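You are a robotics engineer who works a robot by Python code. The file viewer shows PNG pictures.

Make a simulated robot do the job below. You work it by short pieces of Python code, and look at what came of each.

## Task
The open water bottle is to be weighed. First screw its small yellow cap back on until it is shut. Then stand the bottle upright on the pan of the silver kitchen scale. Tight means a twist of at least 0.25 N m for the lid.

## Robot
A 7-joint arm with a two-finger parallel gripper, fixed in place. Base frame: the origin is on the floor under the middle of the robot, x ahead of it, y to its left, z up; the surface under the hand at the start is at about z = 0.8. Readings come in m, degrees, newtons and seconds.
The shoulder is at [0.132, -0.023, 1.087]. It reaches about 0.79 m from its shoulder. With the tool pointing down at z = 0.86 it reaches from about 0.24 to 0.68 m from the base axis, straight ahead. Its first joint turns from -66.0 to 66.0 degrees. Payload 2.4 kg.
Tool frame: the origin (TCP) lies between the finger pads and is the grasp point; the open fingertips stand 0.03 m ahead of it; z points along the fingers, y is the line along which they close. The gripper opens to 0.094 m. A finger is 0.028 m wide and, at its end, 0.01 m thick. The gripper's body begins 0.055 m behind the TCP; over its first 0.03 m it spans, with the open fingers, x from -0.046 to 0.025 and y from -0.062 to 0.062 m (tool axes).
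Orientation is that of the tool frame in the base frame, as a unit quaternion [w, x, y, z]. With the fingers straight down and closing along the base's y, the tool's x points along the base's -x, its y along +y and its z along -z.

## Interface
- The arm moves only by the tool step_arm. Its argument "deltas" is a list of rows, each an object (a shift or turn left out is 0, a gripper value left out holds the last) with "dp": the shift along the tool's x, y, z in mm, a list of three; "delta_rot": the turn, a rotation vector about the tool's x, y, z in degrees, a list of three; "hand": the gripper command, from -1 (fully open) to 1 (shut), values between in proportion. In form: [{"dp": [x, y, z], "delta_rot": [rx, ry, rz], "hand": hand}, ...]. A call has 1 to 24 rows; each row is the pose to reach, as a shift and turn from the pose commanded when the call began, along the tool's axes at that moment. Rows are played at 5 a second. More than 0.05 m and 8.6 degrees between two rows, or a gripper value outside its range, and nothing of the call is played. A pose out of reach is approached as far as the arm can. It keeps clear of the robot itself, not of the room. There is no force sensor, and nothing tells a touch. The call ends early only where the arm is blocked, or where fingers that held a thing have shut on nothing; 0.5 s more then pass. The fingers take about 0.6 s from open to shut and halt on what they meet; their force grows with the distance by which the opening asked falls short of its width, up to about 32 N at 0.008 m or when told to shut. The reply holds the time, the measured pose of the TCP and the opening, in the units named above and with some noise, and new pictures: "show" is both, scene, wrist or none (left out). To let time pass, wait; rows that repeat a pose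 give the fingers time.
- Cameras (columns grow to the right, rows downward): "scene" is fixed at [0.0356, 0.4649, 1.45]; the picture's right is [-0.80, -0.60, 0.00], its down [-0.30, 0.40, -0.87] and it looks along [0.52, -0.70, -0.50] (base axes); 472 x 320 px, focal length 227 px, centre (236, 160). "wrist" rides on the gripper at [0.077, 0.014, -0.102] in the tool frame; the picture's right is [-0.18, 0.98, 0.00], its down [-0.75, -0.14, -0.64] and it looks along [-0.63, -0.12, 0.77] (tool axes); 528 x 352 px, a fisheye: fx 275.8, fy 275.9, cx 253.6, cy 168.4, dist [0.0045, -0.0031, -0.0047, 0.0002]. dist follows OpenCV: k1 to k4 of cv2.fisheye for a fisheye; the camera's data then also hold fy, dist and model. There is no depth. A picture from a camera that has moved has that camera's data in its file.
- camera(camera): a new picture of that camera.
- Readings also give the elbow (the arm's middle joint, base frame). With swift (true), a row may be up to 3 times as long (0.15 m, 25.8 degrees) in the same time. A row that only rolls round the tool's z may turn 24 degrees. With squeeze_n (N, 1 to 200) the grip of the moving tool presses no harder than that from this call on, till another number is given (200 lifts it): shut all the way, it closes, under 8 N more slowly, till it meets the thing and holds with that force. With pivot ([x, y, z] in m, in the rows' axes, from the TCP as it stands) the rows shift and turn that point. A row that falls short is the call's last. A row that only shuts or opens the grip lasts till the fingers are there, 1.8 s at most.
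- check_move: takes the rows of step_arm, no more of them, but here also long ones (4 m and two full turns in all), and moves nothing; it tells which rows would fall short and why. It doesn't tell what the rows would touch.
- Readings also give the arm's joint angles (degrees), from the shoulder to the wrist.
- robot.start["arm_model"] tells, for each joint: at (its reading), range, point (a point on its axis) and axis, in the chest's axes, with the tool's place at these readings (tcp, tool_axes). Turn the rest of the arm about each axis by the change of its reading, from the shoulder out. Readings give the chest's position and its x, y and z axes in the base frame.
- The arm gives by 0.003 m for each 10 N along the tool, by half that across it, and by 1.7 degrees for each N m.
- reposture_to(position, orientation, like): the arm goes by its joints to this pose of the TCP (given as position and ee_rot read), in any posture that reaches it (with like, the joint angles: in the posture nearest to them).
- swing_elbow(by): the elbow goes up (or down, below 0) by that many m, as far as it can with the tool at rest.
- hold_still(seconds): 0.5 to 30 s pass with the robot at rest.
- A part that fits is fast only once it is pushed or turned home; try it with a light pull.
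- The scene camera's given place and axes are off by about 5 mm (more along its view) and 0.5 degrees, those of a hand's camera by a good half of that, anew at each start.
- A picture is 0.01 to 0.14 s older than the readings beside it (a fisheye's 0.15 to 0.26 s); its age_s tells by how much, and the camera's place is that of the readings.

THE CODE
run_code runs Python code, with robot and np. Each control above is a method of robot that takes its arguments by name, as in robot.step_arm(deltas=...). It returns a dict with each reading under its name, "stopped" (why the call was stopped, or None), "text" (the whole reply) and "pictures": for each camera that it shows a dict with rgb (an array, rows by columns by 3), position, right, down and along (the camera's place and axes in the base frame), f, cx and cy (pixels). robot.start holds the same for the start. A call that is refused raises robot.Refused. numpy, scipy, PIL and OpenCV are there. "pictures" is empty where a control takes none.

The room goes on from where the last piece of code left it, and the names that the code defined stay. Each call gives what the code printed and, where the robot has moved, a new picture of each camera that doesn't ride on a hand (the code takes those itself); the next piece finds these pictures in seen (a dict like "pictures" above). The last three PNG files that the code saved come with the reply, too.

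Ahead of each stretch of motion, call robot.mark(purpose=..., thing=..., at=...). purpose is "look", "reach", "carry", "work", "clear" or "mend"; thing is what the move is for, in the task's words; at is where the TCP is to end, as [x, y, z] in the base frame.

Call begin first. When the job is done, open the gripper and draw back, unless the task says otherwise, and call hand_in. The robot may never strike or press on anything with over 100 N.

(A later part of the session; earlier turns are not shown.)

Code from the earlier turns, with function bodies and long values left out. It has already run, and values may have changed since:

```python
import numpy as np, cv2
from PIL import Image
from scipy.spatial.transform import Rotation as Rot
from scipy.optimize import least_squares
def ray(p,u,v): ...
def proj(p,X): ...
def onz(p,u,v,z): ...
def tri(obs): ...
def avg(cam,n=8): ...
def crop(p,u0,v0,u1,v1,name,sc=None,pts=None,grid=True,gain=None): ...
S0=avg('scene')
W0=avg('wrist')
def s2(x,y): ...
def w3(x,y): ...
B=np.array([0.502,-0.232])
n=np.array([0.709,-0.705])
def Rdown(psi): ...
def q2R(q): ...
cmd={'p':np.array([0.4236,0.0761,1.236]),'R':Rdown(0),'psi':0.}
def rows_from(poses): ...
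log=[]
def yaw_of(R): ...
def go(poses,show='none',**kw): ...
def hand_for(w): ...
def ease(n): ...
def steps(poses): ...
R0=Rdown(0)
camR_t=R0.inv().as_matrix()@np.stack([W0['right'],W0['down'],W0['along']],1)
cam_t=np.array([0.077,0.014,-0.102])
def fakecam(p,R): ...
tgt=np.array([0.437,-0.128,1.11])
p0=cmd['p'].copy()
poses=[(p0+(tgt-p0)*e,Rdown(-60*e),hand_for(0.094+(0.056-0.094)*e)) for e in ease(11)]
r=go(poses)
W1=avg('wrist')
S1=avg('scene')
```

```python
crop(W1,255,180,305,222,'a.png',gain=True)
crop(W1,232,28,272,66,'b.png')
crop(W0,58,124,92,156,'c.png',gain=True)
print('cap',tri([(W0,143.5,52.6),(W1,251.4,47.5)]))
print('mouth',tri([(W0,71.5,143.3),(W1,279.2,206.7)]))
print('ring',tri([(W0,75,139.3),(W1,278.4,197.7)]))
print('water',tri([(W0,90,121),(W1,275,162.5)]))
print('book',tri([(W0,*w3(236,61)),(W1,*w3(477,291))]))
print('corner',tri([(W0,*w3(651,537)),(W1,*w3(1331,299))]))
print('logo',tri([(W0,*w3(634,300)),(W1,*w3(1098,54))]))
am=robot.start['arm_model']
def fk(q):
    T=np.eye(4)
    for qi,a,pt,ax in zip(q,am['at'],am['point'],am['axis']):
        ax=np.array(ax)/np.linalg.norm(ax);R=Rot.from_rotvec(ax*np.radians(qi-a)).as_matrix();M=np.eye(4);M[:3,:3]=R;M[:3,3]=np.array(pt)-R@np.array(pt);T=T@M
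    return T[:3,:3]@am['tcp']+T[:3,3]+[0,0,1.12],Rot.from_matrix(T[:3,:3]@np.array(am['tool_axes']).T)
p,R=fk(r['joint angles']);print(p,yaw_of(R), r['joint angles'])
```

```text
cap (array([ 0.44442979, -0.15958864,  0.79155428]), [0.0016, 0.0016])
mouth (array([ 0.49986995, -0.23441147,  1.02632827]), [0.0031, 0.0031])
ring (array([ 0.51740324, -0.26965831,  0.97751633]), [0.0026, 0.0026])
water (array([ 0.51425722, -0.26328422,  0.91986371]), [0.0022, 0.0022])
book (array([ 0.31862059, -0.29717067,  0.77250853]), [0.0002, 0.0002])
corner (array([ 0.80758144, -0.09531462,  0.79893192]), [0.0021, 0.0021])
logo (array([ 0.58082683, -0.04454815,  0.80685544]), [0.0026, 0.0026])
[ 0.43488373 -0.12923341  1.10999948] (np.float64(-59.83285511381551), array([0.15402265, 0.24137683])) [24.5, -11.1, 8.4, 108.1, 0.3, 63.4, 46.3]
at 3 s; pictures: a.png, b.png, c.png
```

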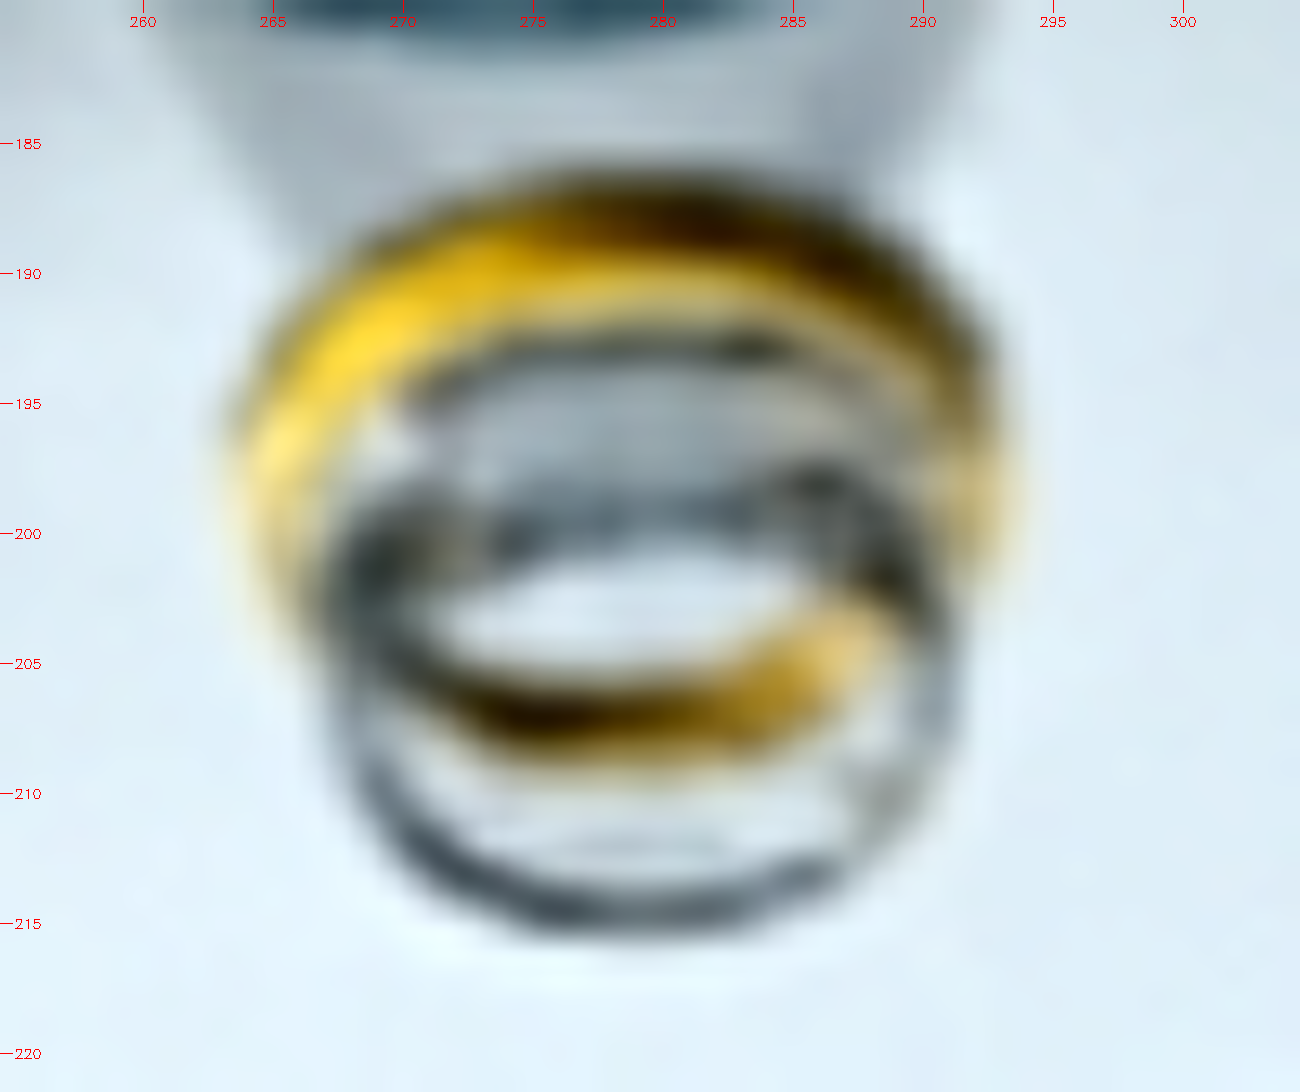

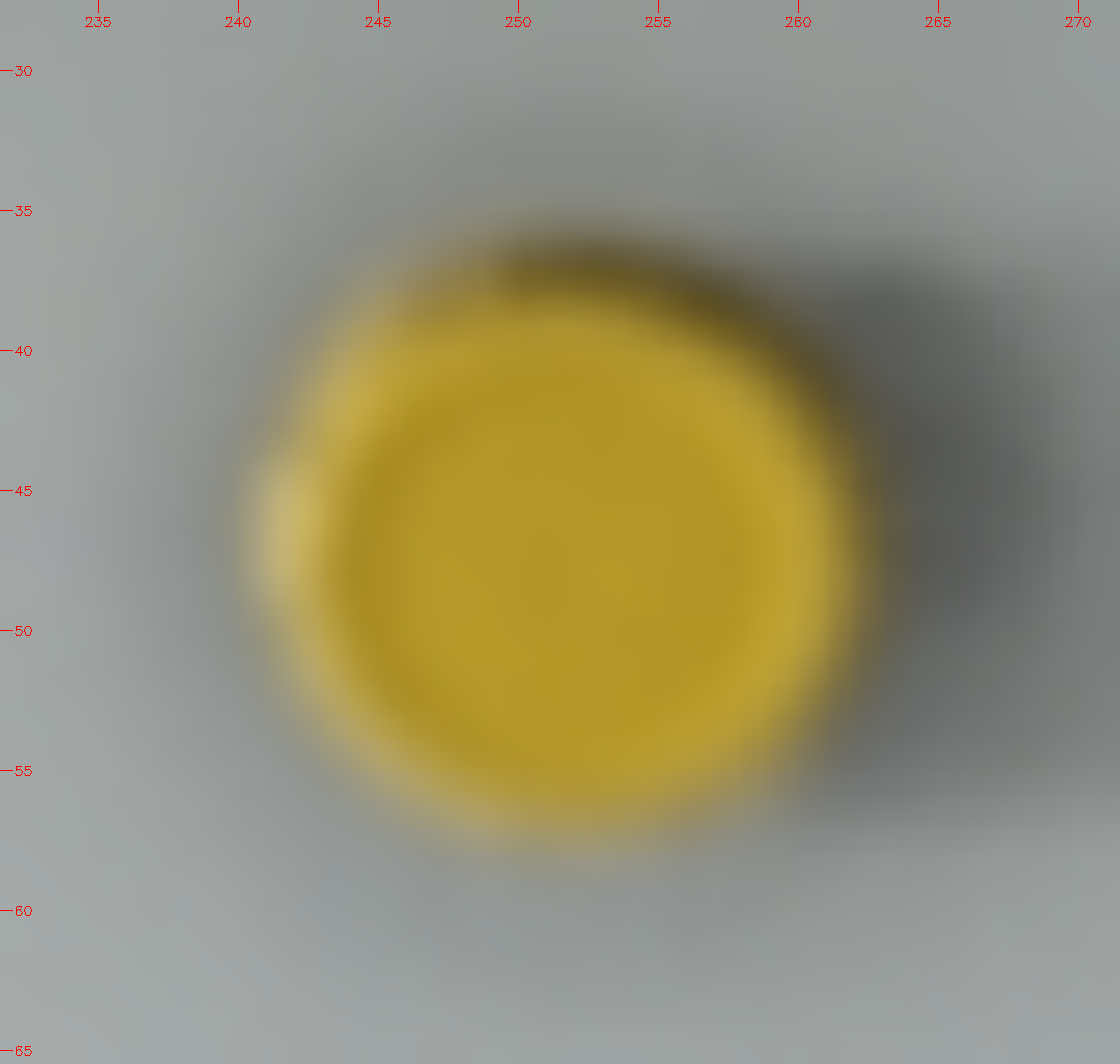

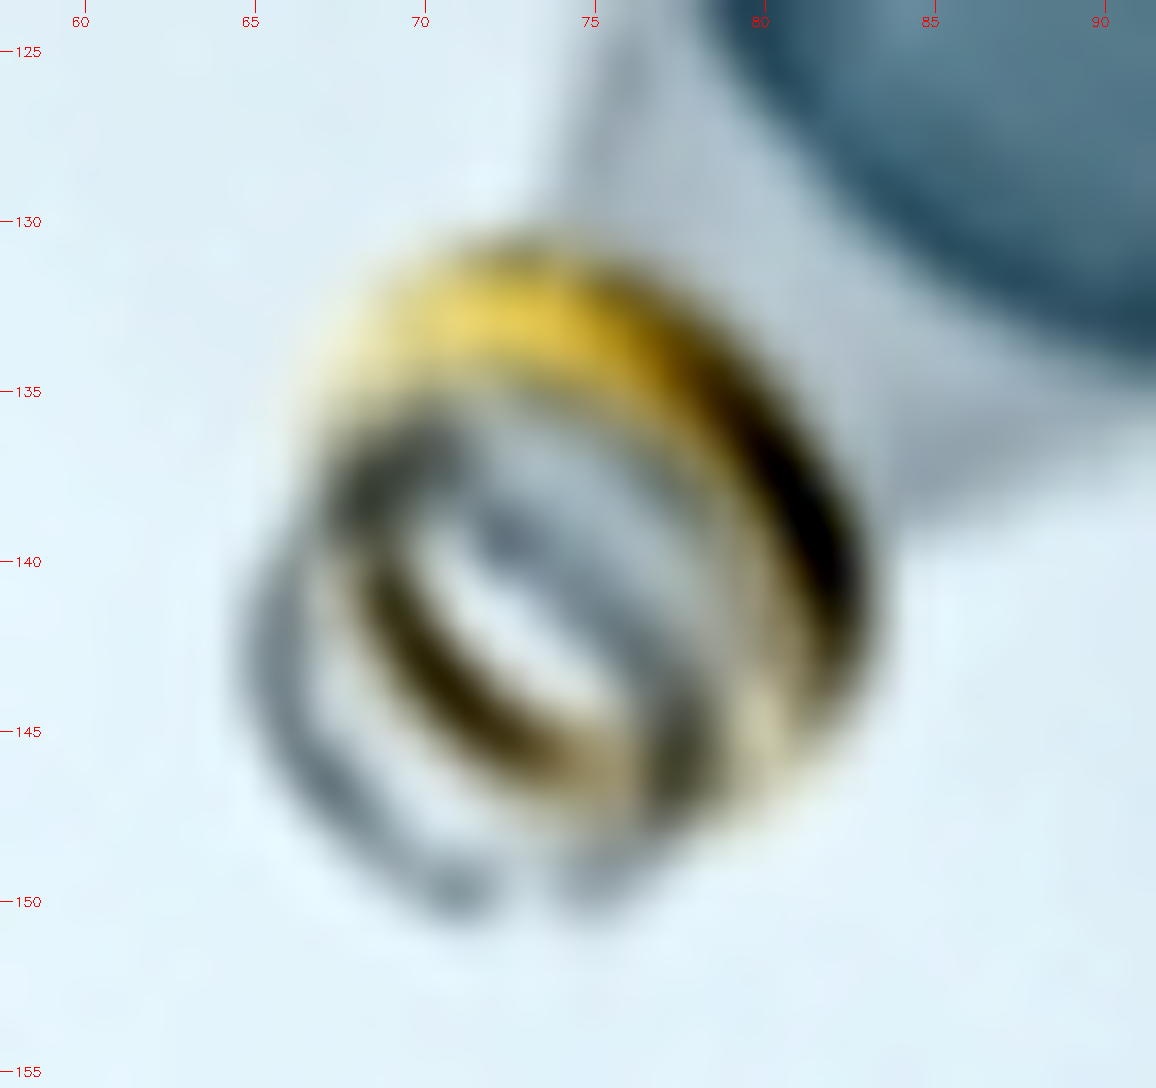

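```python
print('cap',tri([(S0,244.2,203.6),(W0,143.5,52.6),(W1,251.4,47.8)]))
print('mouth',tri([(S0,245.5,148.7),(W0,71.8,143.6),(W1,279.0,206.5)]))
print('ring',tri([(S0,245.3,151.8),(W0,74.8,139.5),(W1,278.4,197.7)]))
for z in [0.80,0.81,0.82,0.83]: print(onz(W1,251.4,47.8,z))
Tc=dict(W0);Tc.update(position=cam_t,right=camR_t[:,0],down=camR_t[:,1],along=camR_t[:,2])
for w_ in (0.0938,0.0559):
    pts=proj(Tc,[[sx*0.014,sy*w_/2,0.03] for sx in(1,-1) for sy in (1,-1)]); print(pts.round(1))
    if w_>0.09: crop(W0,130,80,400,200,'a.png',pts=pts,gain=True)
    else: crop(W1,160,80,360,200,'b.png',pts=pts,gain=True)
crop(S1,215,85,295,240,'c.png',gain=True)
```

```text
cap (array([ 0.44392177, -0.15060143,  0.81374402]), [0.0054, 0.0048, 0.0032])
mouth (array([ 0.50359255, -0.23689914,  1.0214869 ]), [0.0044, 0.0035, 0.0035])
ring (array([ 0.50645954, -0.24185035,  1.00415523]), [0.0054, 0.0041, 0.0032])
[ 0.44534329 -0.15729045  0.8       ]
[ 0.4444892 -0.1548047  0.81     ]
[ 0.44363511 -0.15231895  0.82      ]
[ 0.44278102 -0.14983319  0.83      ]
[[336.5  89.1]
 [167.3 117.7]
 [337.6 132.8]
 [183.2 156.4]]
[[301.6  93.6]
 [198.8 111.1]
 [305.9 137.2]
 [212.4 151.6]]
at 3 s; pictures: a.png, b.png, c.png
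```

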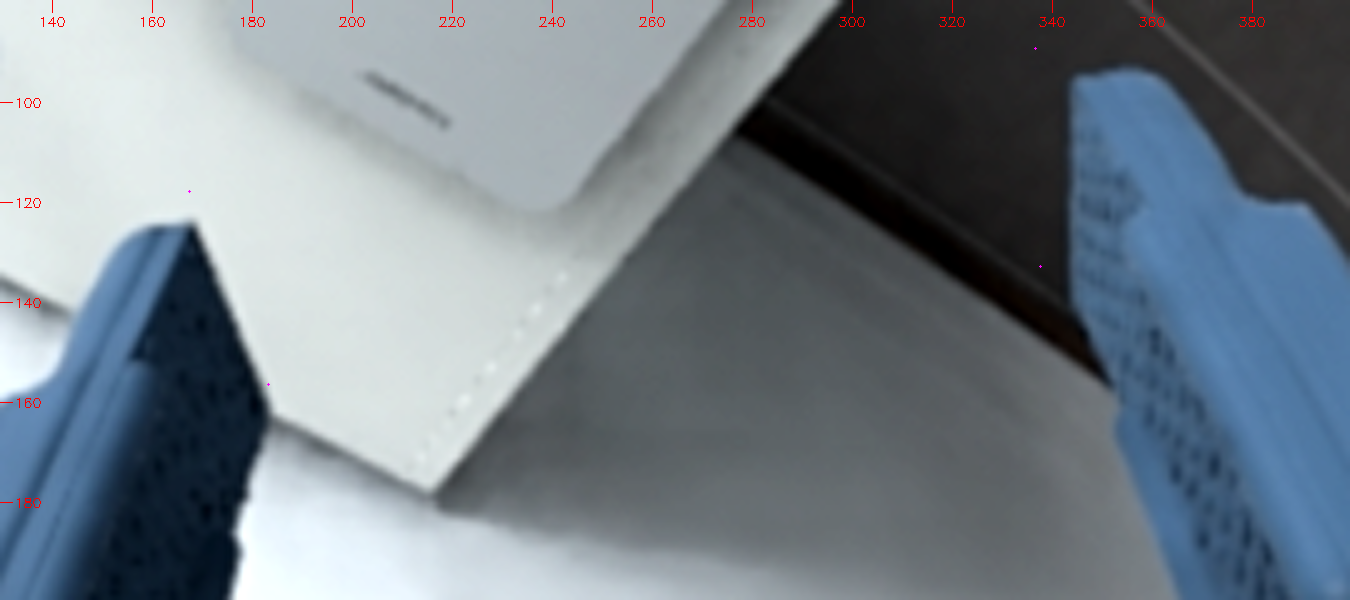

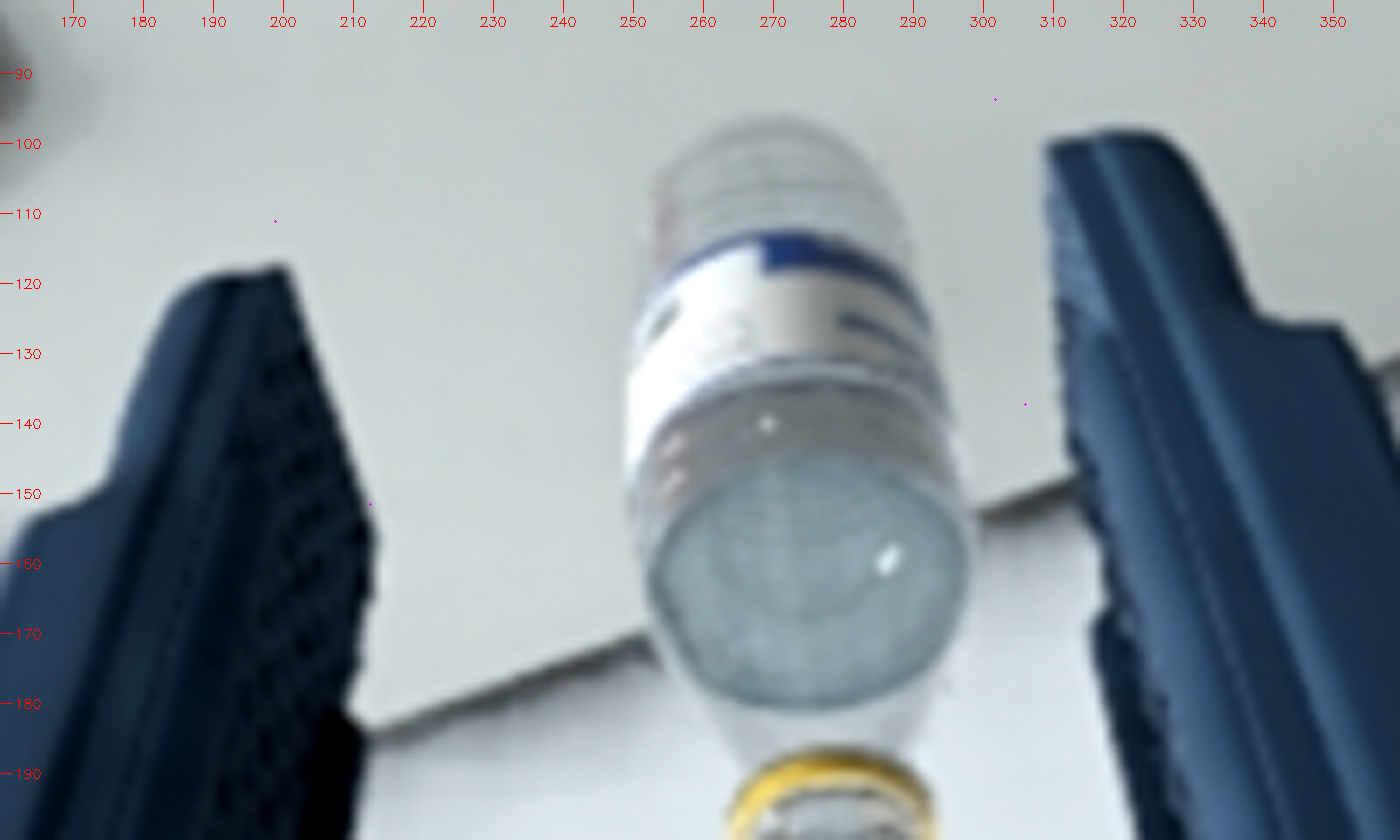

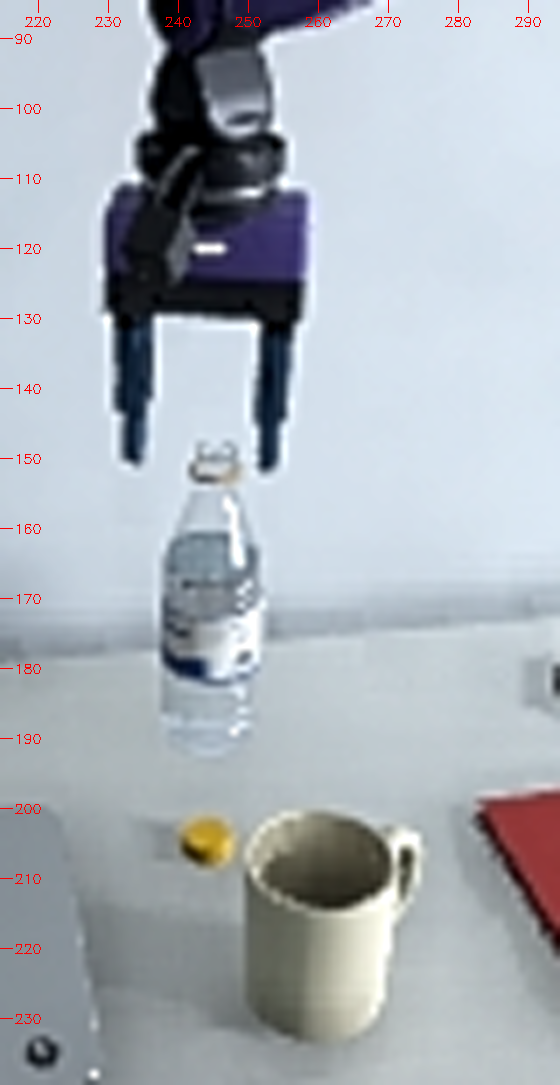

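```python
tgt=np.array([0.442,-0.149,0.875]);p0=cmd['p'].copy()
poses=[(p0+(tgt-p0)*e,Rdown(-60),None) for e in ease(9)]
r=go(poses)
def snap(r,n=8):
    W=avg('wrist',n);S=avg('scene',n);W['cmd']=(cmd['p'].copy(),cmd['R']);W['r']=r
    M=np.stack([W['right'],W['down'],W['along']],1); R=Rot.from_matrix(M@np.linalg.inv(camR_t))
    print('tool from cam',(W['position']-R.apply(cam_t)).round(4),yaw_of(R))
    p,R=fk(r['joint angles']);print('fk',p.round(4),yaw_of(R))
    return W,S
W2,S2=snap(r)
crop(W2,0,0,528,352,'w.png',sc=3)
crop(W2,215,65,295,140,'a.png')
crop(S2,215,125,295,240,'c.png',gain=True)
```

```text
time_s: 4.9
position: [0.4407, -0.1483, 0.8742]
ee_rot: [0.001, 0.498, 0.867, 0.002]
opening: 0.0559
joint angles: [25.3, -9.3, 42.6, 117.5, 0.7, 19.8, 43.1]
elbow: [0.3304, -0.1155, 1.3179]
joints allow a turn about the tool's z of: [140.0, -230.0]
chest position: [0.0011, 0.0004, 1.1191]
chest axes: [[1.0, 0.0, 0.0], [0.0, 1.0, 0.0], [0.0, 0.0, 1.0]]
stopped None | err mm [-1.3  0.7 -0.8] yaw,tilt (np.float64(-59.7456090777696), array([0.21354857, 0.14167795]))
tool from cam [ 0.4429 -0.1476  0.8731] (np.float64(-59.66815865399215), array([0.02328269, 0.19749692]))
fk [ 0.4419 -0.1484  0.8747] (np.float64(-59.7593542509694), array([0.15656505, 0.20159454]))
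at 5 s; pictures: scene, w.png, a.png, c.png
```

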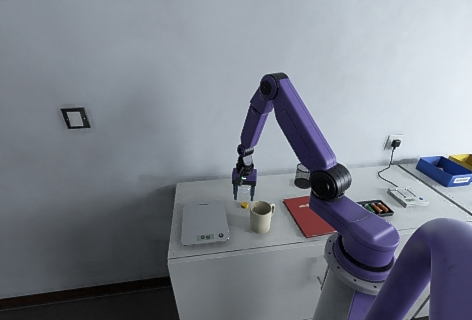

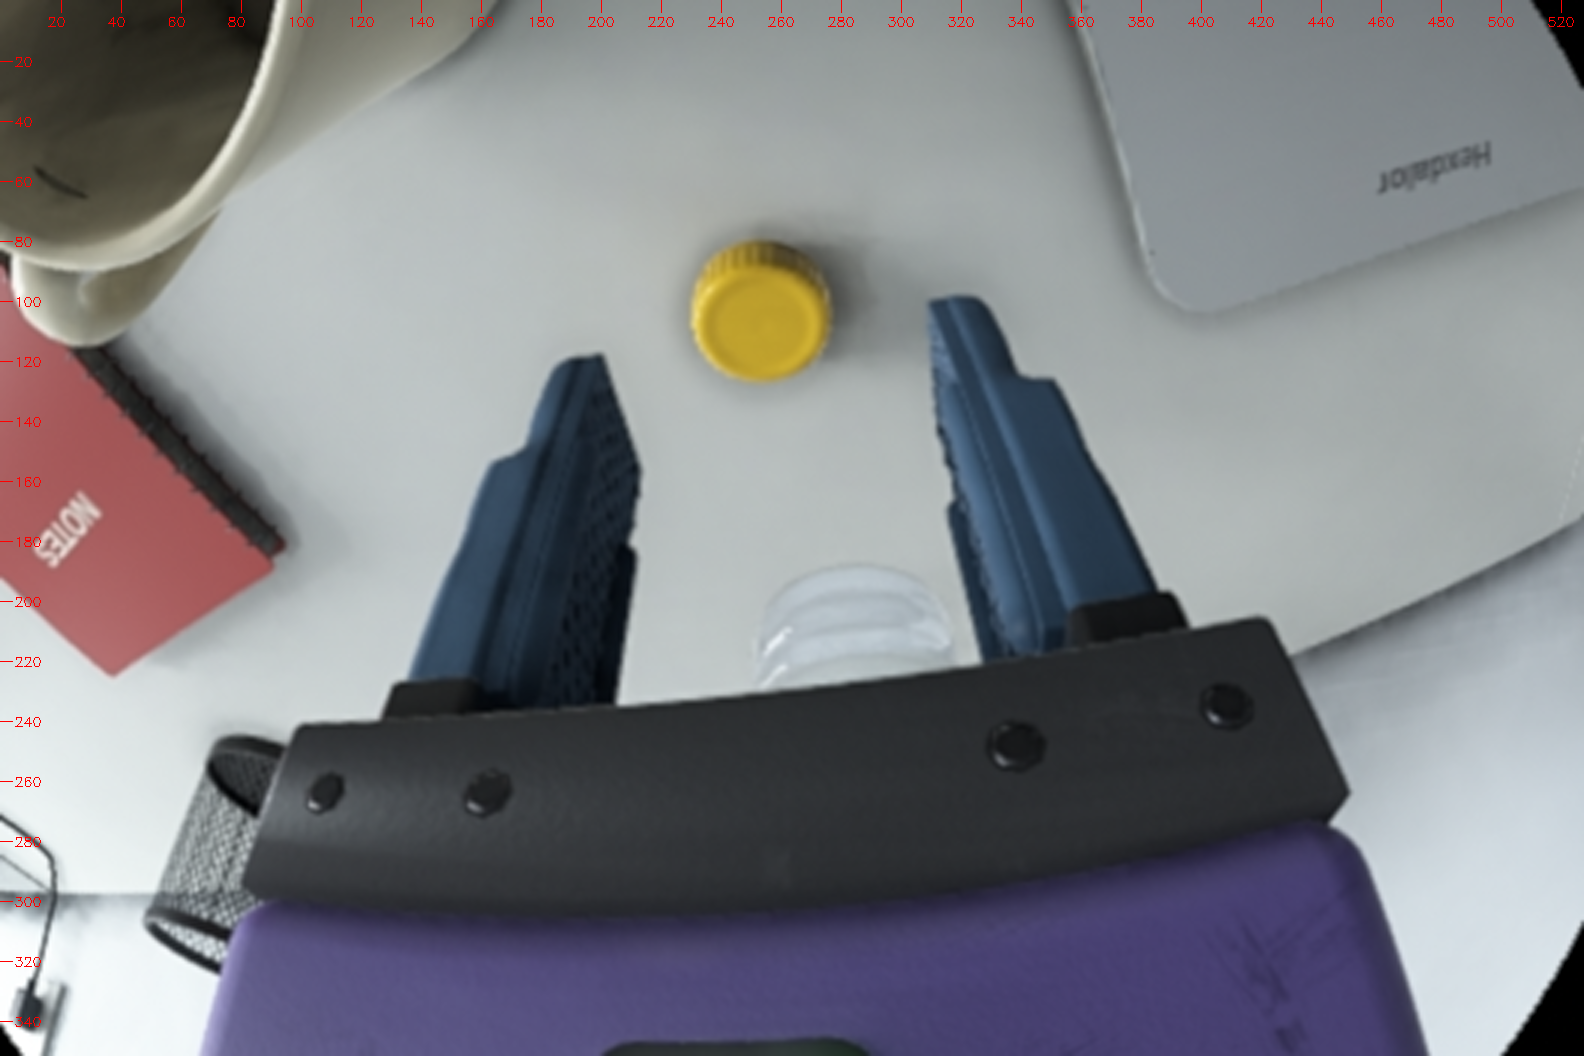

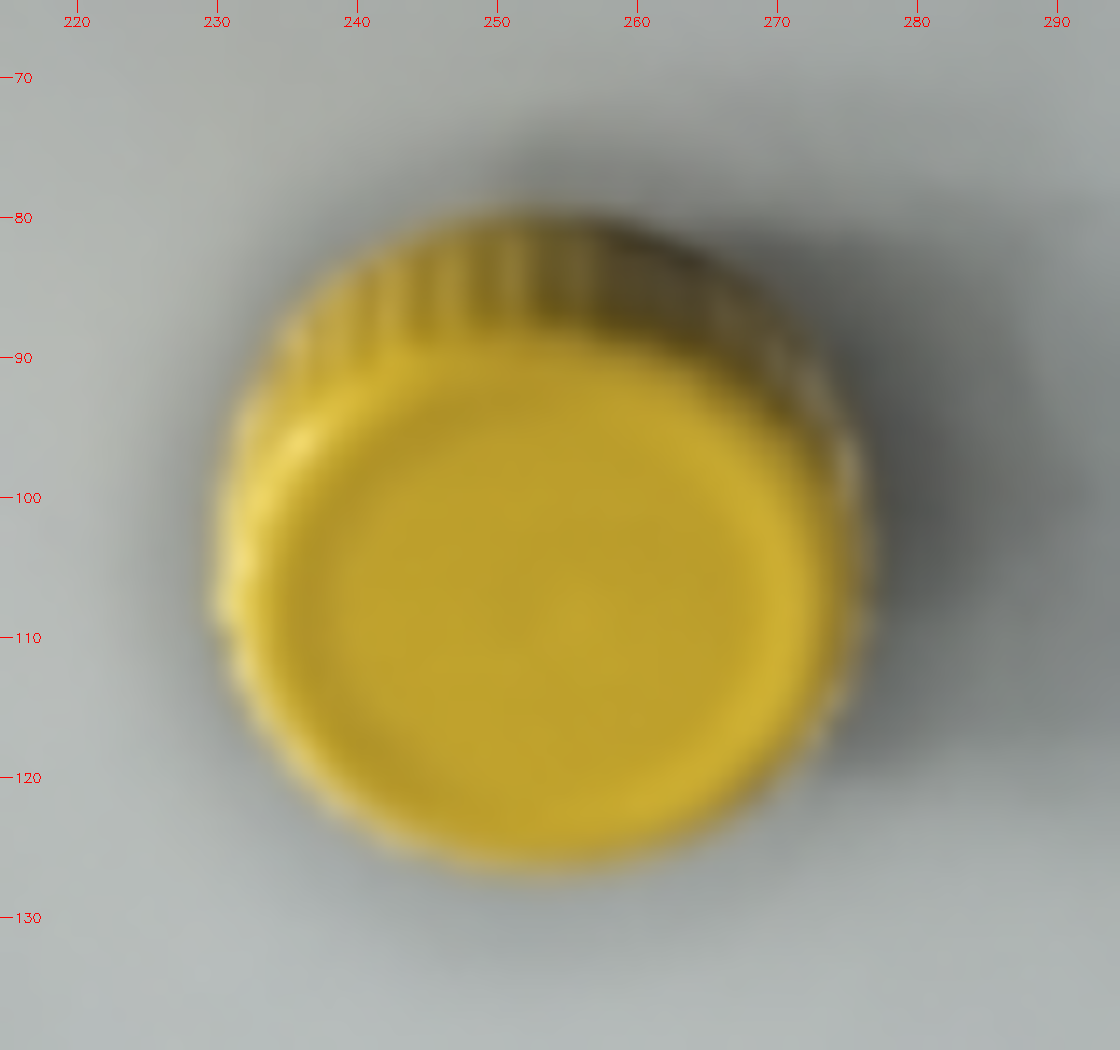

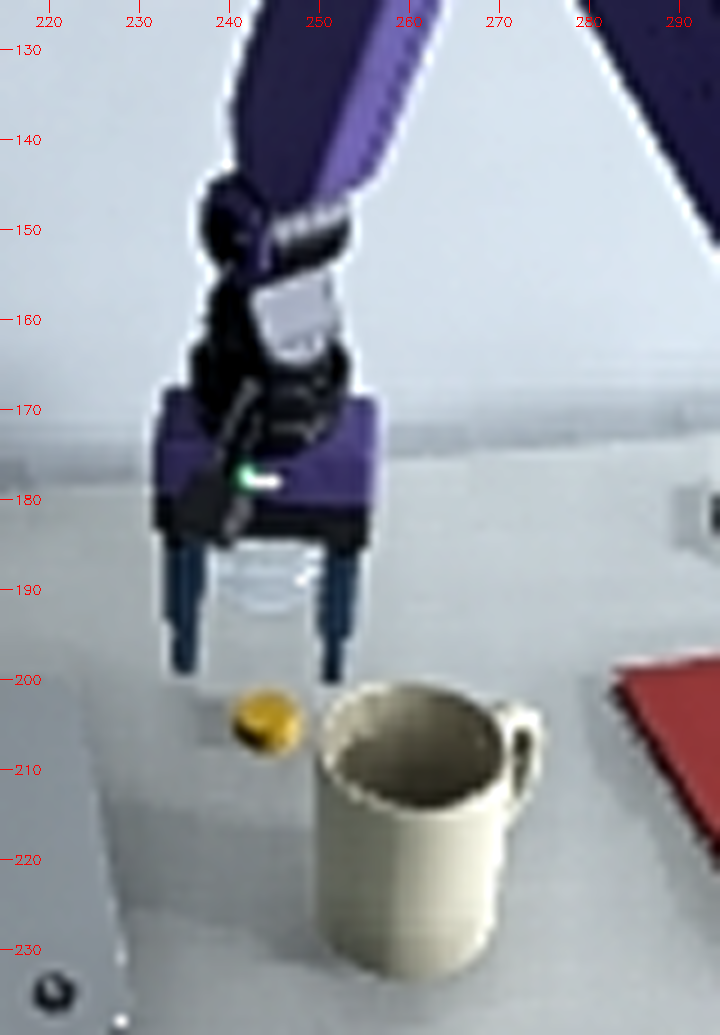

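```python
def multi(items,name,size=440,cols=3):
    ims=[]
    for it in items:
        p,u,v,h=it[:4]; pts=it[4] if len(it)>4 else None
        H,Wd=p['rgb'].shape[:2]
        u0=int(np.clip(u-h,0,Wd-2*h));v0=int(np.clip(v-h,0,H-2*h))
        crop(p,u0,v0,u0+2*h,v0+2*h,'/tmp/_t.png',sc=size//(2*h),gain=True,pts=pts)
        im=np.array(Image.open('/tmp/_t.png'));o=np.zeros((size+4,size+4,3),np.uint8);o[:im.shape[0],:im.shape[1]]=im;ims.append(o)
    while len(ims)%cols: ims.append(ims[0]*0)
    Image.fromarray(np.vstack([np.hstack(ims[i:i+cols]) for i in range(0,len(ims),cols)])).save(name)
multi([(W0,211,100,20),(W1,366,20,20),(W2,478,55,22),(W0,79,20,20),(W1,158,97,20),(W2,91,186,20)],'a.png')
multi([(S0,203,204,10),(S0,284,200,10),(S0,177,183,10),(W0,217,178,10),(W1,443,99,10),(W1,104,136,10),(W2,37,224,10),(S0,220,235,10),(W0,234,14,10)],'b.png',size=400)
multi([(W0,167,124,10),(W0,183,161,10),(W0,344,95,10),(W0,344,138,10),(W2,200,118,10),(W2,213,156,10),(W2,309,100,10),(S0,190,140,10),(S0,217,128,10)],'c.png',size=400)
```

```text
at 5 s; pictures: b.png, _t.png, c.png
```

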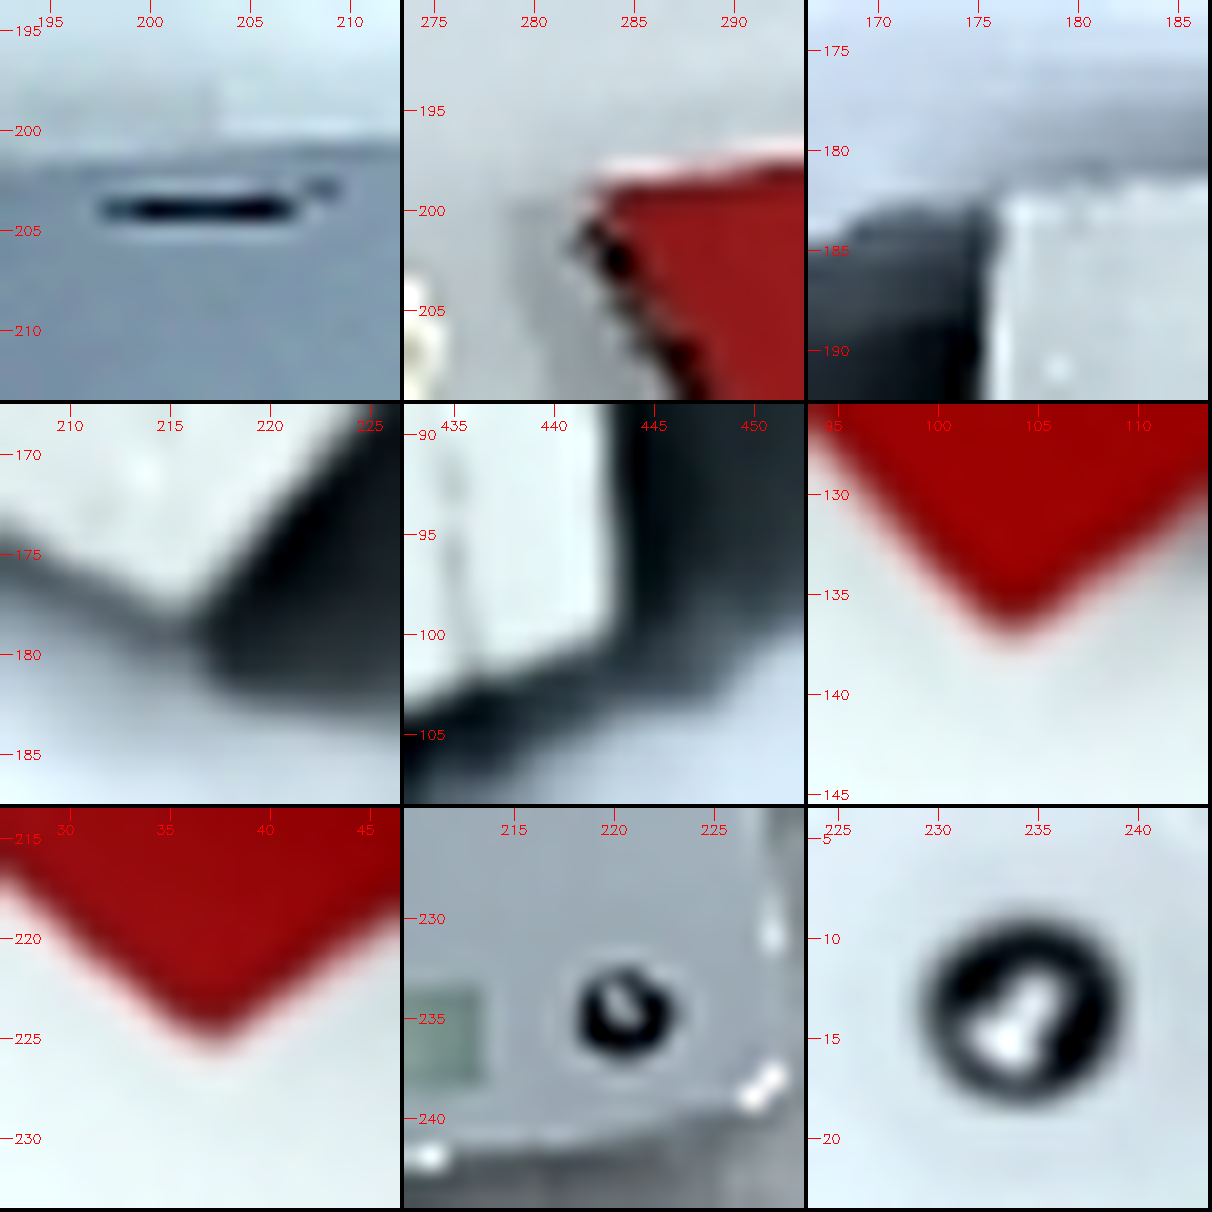

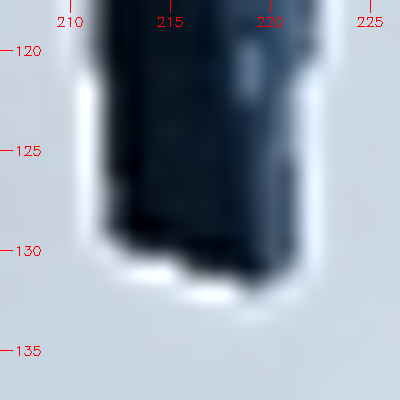

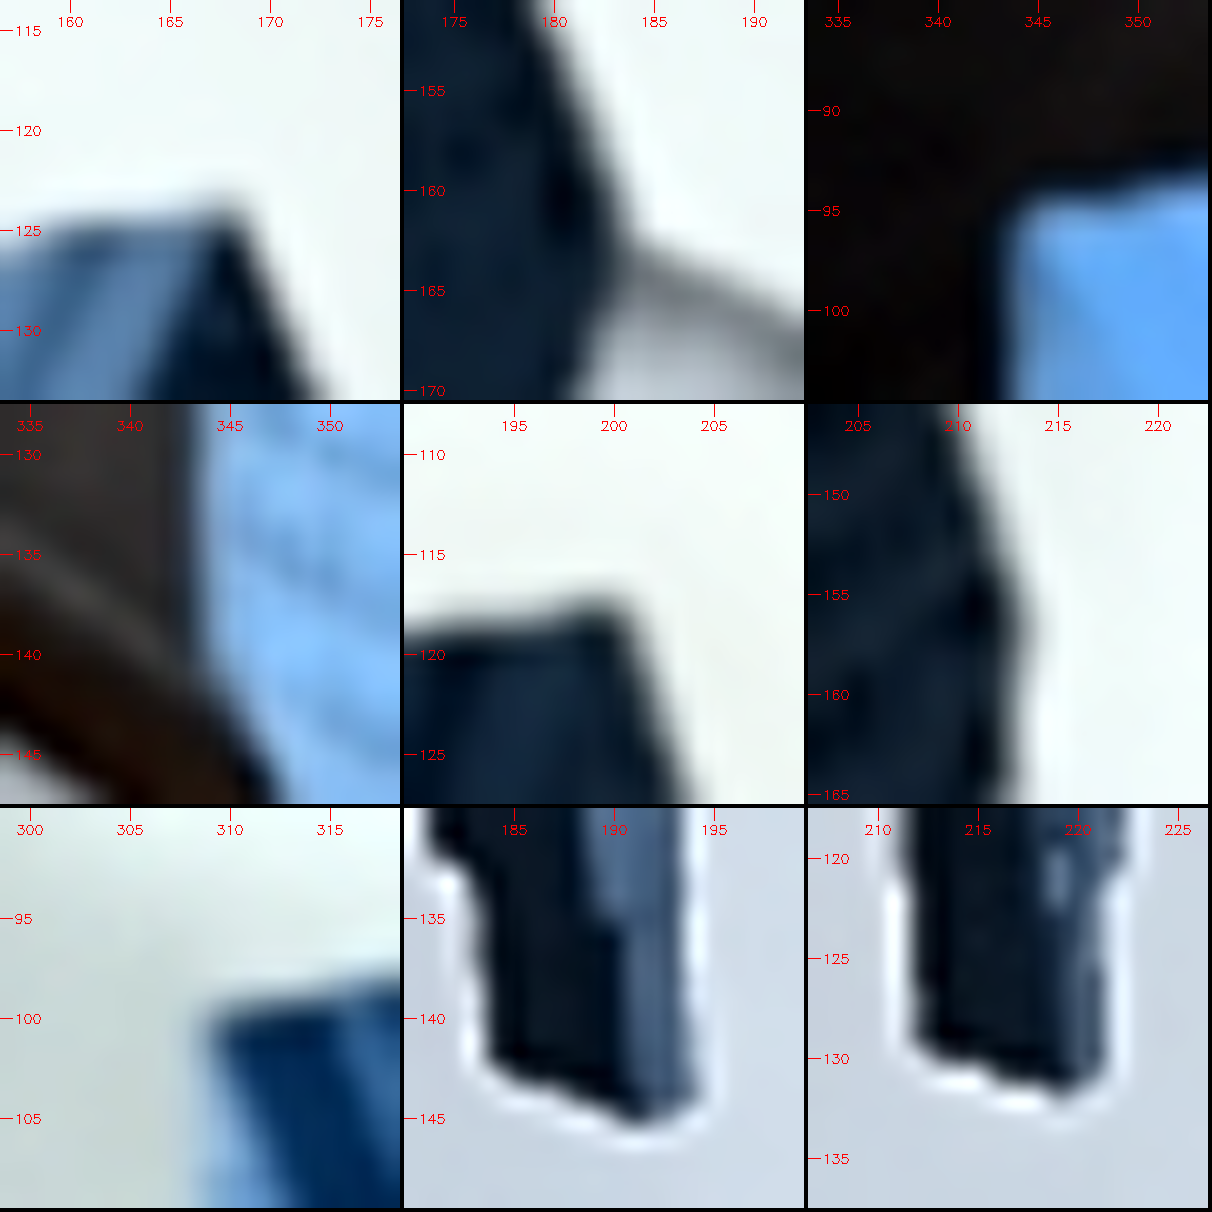

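View /workdir/runs/start0/a.png

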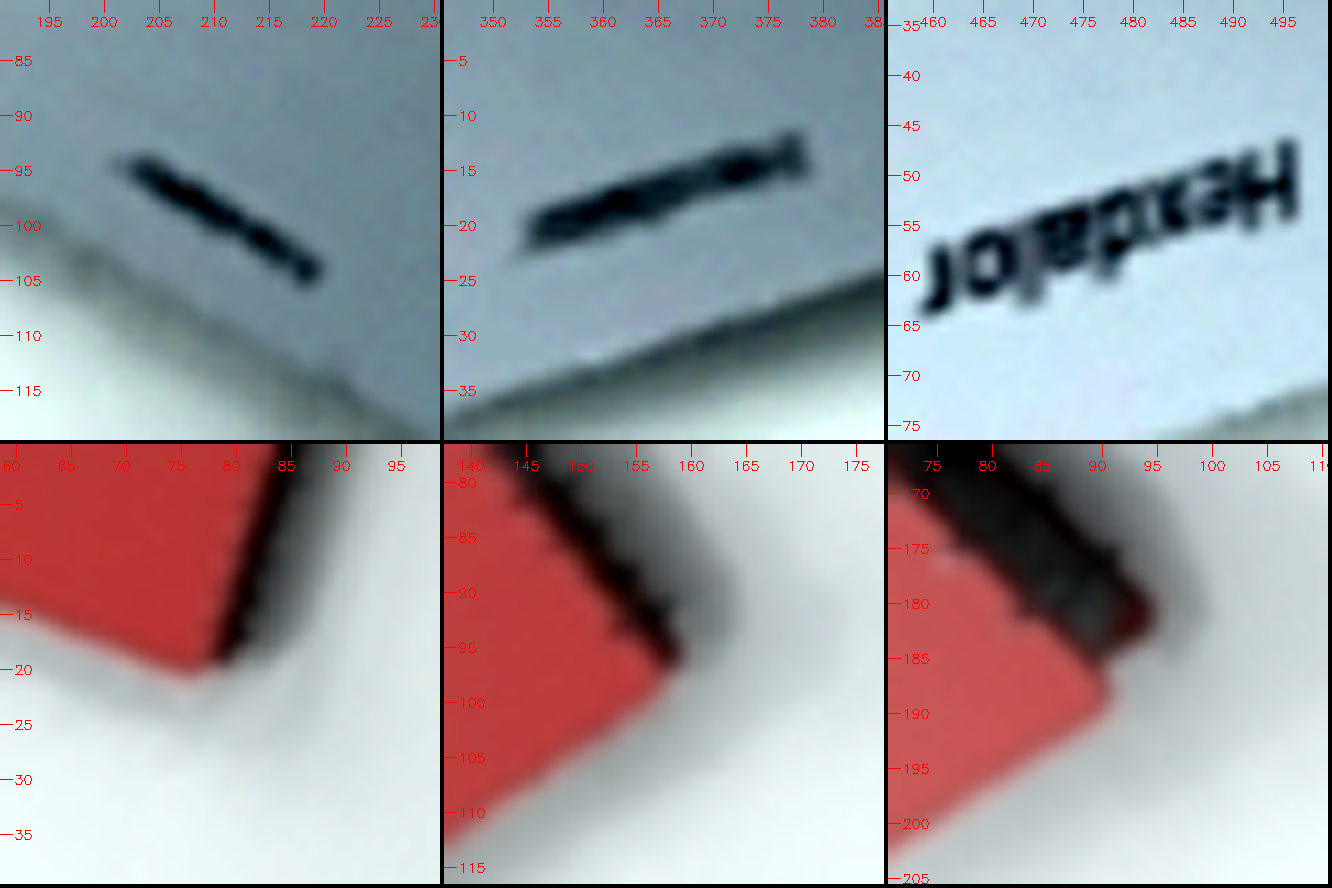

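```python
import io
def crop_im(p,u0,v0,u1,v1,sc,pts=None,gain=True):
    b=io.BytesIO(); b.name='x.bmp'
    crop(p,u0,v0,u1,v1,'/tmp/_t.bmp',sc=sc,pts=pts,gain=gain); return np.array(Image.open('/tmp/_t.bmp'))
def multi(items,name,size=440,cols=3):
    ims=[]
    for it in items:
        p,u,v,h=it[:4]; pts=it[4] if len(it)>4 else None
        H,Wd=p['rgb'].shape[:2]
        u0=int(np.clip(u-h,0,Wd-2*h));v0=int(np.clip(v-h,0,H-2*h))
        im=crop_im(p,u0,v0,u0+2*h,v0+2*h,size//(2*h),pts);o=np.zeros((size+4,size+4,3),np.uint8);o[:im.shape[0],:im.shape[1]]=im;ims.append(o)
    while len(ims)%cols: ims.append(ims[0]*0)
    Image.fromarray(np.vstack([np.hstack(ims[i:i+cols]) for i in range(0,len(ims),cols)])).save(name)
views={'W0':W0,'W1':W1,'W2':W2}
obs={'cap':[('S',244.2,203.6,.5),('W0',143.5,52.6,.4),('W1',251.4,47.8,.4),('W2',253.2,107.3,.4)],
'mouth':[('S',245.5,148.7,.5),('W0',71.8,143.6,.5),('W1',279.0,206.5,.5)],
'ring':[('S',245.3,151.8,.5),('W0',74.8,139.5,.4),('W1',278.4,197.7,.4)],
'logoH':[('S',197.5,204.3,.7),('W0',219.5,104.6,.6),('W1',378.6,13.6,.6),('W2',496.3,50.2,.6)],
'logor':[('S',209.5,203.3,.7),('W0',201.6,94,.7),('W1',353,21,.6),('W2',459.2,60.8,.6)],
'book1':[('S',282.4,198.8,.6),('W0',77.5,21.5,.7),('W1',158.5,98.5,.7),('W2',91.5,189,.7)],
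'book2':[('W1',103.7,137.7,.5),('W2',37.2,225.7,.5)],
'corner':[('S',176,182,.6),('W0',216,178.4,.5),('W1',443.2,100.3,.5)],
'button':[('S',220.6,234.8,.4),('W0',234.2,13.7,.4)]}
# tool points: (view seen in, view for pose, sx, sy, opening, u, v, sigma)
tobs=[('W0','W0',1,-1,.0938,168.6,123.5,.5),('W0','W0',-1,-1,.0938,183.8,162.5,.8),('W0','W0',1,1,.0938,343.6,94.7,.5),('W0','W0',-1,1,.0938,343.7,139.5,.8),
('W2','W2',1,-1,.0559,200.6,117.3,.5),('W2','W2',-1,-1,.0559,213.4,156.5,.8),('W2','W2',1,1,.0559,308.6,99.5,.5),
('S','W0',1,-1,.0938,219.2,132.2,.6),('S','W0',-1,-1,.0938,211.7,129.6,.6),('S','W0',1,1,.0938,194.3,144.4,.6),
('S','W1',1,1,.0559,235.2,151,.8),('S','W1',1,-1,.0559,251.2,152.2,.8),('S','W2',1,1,.0559,236.4,199.4,.6),('S','W2',1,-1,.0559,250.2,200.4,.6)]
camRot_t=Rot.from_matrix(camR_t)
def tool_est(W):
    M=np.stack([W['right'],W['down'],W['along']],1); Rc=Rot.from_matrix(M)*camRot_t.inv(); pc=W['position']-Rc.apply(cam_t)
    r=W['r']; pf,Rf=fk(r['joint angles'])
    return (pc+np.array(r['position'])+pf)/3, Rot.concatenate([Rc,q2R(r['ee_rot']),Rf]).mean()
def mkcam(base,p,R):
    M=R.as_matrix();q=dict(base);q.update(position=p,right=M[:,0],down=M[:,1],along=M[:,2]);return q
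SR=Rot.from_matrix(np.stack([S0['right'],S0['down'],S0['along']],1))
def BA(extra=None,ex0=[],verbose=True):
    vn=list(views);pn=list(obs);te={k:tool_est(views[k]) for k in vn}
    X0=[tri([(S0 if o[0]=='S' else views[o[0]],o[1],o[2]) for o in obs[k]])[0] for k in pn]
    x0=np.concatenate([np.zeros(15+6*len(vn)),np.ravel(X0),ex0])
    def unpack(x):
        ct=cam_t+x[:3];cR=Rot.from_rotvec(x[3:6])*camRot_t
        C={'S':mkcam(S0,S0['position']+x[6:9],Rot.from_rotvec(x[9:12])*SR),'T':mkcam(W0,ct,cR)};T={}
        for i,k in enumerate(vn):
            d=x[15+6*i:21+6*i];p=te[k][0]+d[:3];R=Rot.from_rotvec(d[3:])*te[k][1];T[k]=(p,R)
            C[k]=mkcam(views[k],p+R.apply(ct),R*cR)
        a=15+6*len(vn);P=dict(zip(pn,x[a:a+3*len(pn)].reshape(-1,3)))
        return C,T,P,x[a+3*len(pn):]
    def f(x,pr=False):
        C,T,P,ex=unpack(x)
        res=[x[:3]/.0025,x[3:6]/np.radians(.3),x[6:9]/.006,x[9:12]/np.radians(.5),x[12:15]/[.0005,.0015,.0007]]
        for i in range(len(vn)): res.append(x[15+6*i:21+6*i]/([.0005]*3+[np.radians(.07)]*3))
        for k in pn:
            for v,a,b,s in obs[k]:
                e=proj(C[v],P[k])[0]-[a,b];res.append(e/s)
                if pr and np.abs(e/s).max()>1.5: print(' res',k,v,e.round(2))
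        for v,vp,sx,sy,w,a,b,s in tobs:
            X=T[vp][0]+T[vp][1].apply([sx*(.014+x[12]),sy*(w/2+x[13]),.03+x[14]]);e=proj(C[v],X)[0]-[a,b];res.append(e/s)
            if pr and np.abs(e/s).max()>1.5: print(' res tip',v,vp,sx,sy,e.round(2))
        res.append((P['mouth']-P['ring'])[:2]/.0002)
        if extra: res.append(extra(C,T,P,ex))
        return np.concatenate(res)
    s=least_squares(f,x0,x_scale=.001,loss='soft_l1',f_scale=2)
    sd=np.sqrt(np.diag(np.linalg.inv(s.jac.T@s.jac)))
    C,T,P,ex=unpack(s.x)
    if verbose:
        f(s.x,True);print('cost',s.cost,len(s.fun)-len(s.x))
        print('wrist',(s.x[:3]*1e3).round(1),np.degrees(s.x[3:6]).round(2),'sd',(sd[:3]*1e3).round(1),np.degrees(sd[3:6]).round(2))
        print('scene',(s.x[6:9]*1e3).round(1),np.degrees(s.x[9:12]).round(2),'tips',(s.x[12:15]*1e3).round(1))
        a=15+6*len(vn)
        for i,k in enumerate(pn): print(k,P[k].round(4),(sd[a+3*i:a+3*i+3]*1e3).round(1))
        for k in vn: print(k,T[k][0].round(4),'minus cmd',((T[k][0]-views[k]['cmd'][0])*1e3).round(1),yaw_of(T[k][1]))
        if len(ex): print('extra',ex.round(4),(sd[-len(ex):]*1e3).round(2))
    return C,T,P,ex
C,T,P,_=BA()
print('cap in tool',T['W2'][1].inv().apply(P['cap']-T['W2'][0]))
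def circ(c,r,n=48,R=None):
    a=np.linspace(0,2*np.pi,n,endpoint=False);q=np.stack([r*np.cos(a),r*np.sin(a),0*a],1)
    return np.array(c)+(q if R is None else R.apply(q))
pp=np.vstack([circ(P['cap'],.0140),circ(P['cap']-[0,0,.014],.0152)])
multi([(W2,253,103,30,proj(C['W2'],pp)),(W1,251,47,15,proj(C['W1'],pp)),(W0,144,52,15,proj(C['W0'],pp)),(S0,244,204,10,proj(C['S'],pp))],'a.png',size=600,cols=2)
```

```text
res logor S [-1.06  0.05]
cost 12.779883935202644 61
wrist [ 2.3 -2.1  3.9] [ 0.07 -0.18 -0.23] sd [0.8 0.4 1.2] [0.11 0.13 0.16]
scene [-2.2  1.4  3.1] [ 0.05  0.4  -0.39] tips [-0.1  0.9 -0.2]
cap [ 0.4413 -0.1548  0.806 ] [0.8 1.5 3.2]
mouth [ 0.5064 -0.2504  1.009 ] [2.5 4.7 4.7]
ring [ 0.5064 -0.2504  0.9962] [2.5 4.7 4.9]
logoH [ 0.5916 -0.0294  0.8112] [1.6 1.1 2.2]
logor [ 0.5583 -0.0586  0.8152] [1.7 1.  2.4]
book1 [ 0.3239 -0.2785  0.8086] [1.1 2.1 2.4]
book2 [ 0.2254 -0.3939  0.8053] [1.9 2.9 2.5]
corner [ 0.8074 -0.097   0.796 ] [5.  2.2 5.3]
button [0.4092 0.0414 0.8166] [1.2 1.1 3.7]
W0 [0.4234 0.0764 1.2366] minus cmd [-0.2  0.3  0.6] (np.float64(0.02767303966386776), array([ 0.03485628, -0.01006083]))
W1 [ 0.4356 -0.1285  1.1087] minus cmd [-1.4 -0.5 -1.3] (np.float64(-59.82363366369179), array([0.16178375, 0.21153778]))
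W2 [ 0.4417 -0.1484  0.8742] minus cmd [-0.3  0.6 -0.8] (np.float64(-59.72107011158534), array([0.1323201 , 0.17721862]))
cap in tool [-0.00548126 -0.00382678  0.06816143]
at 5 s; pictures: a.png
```

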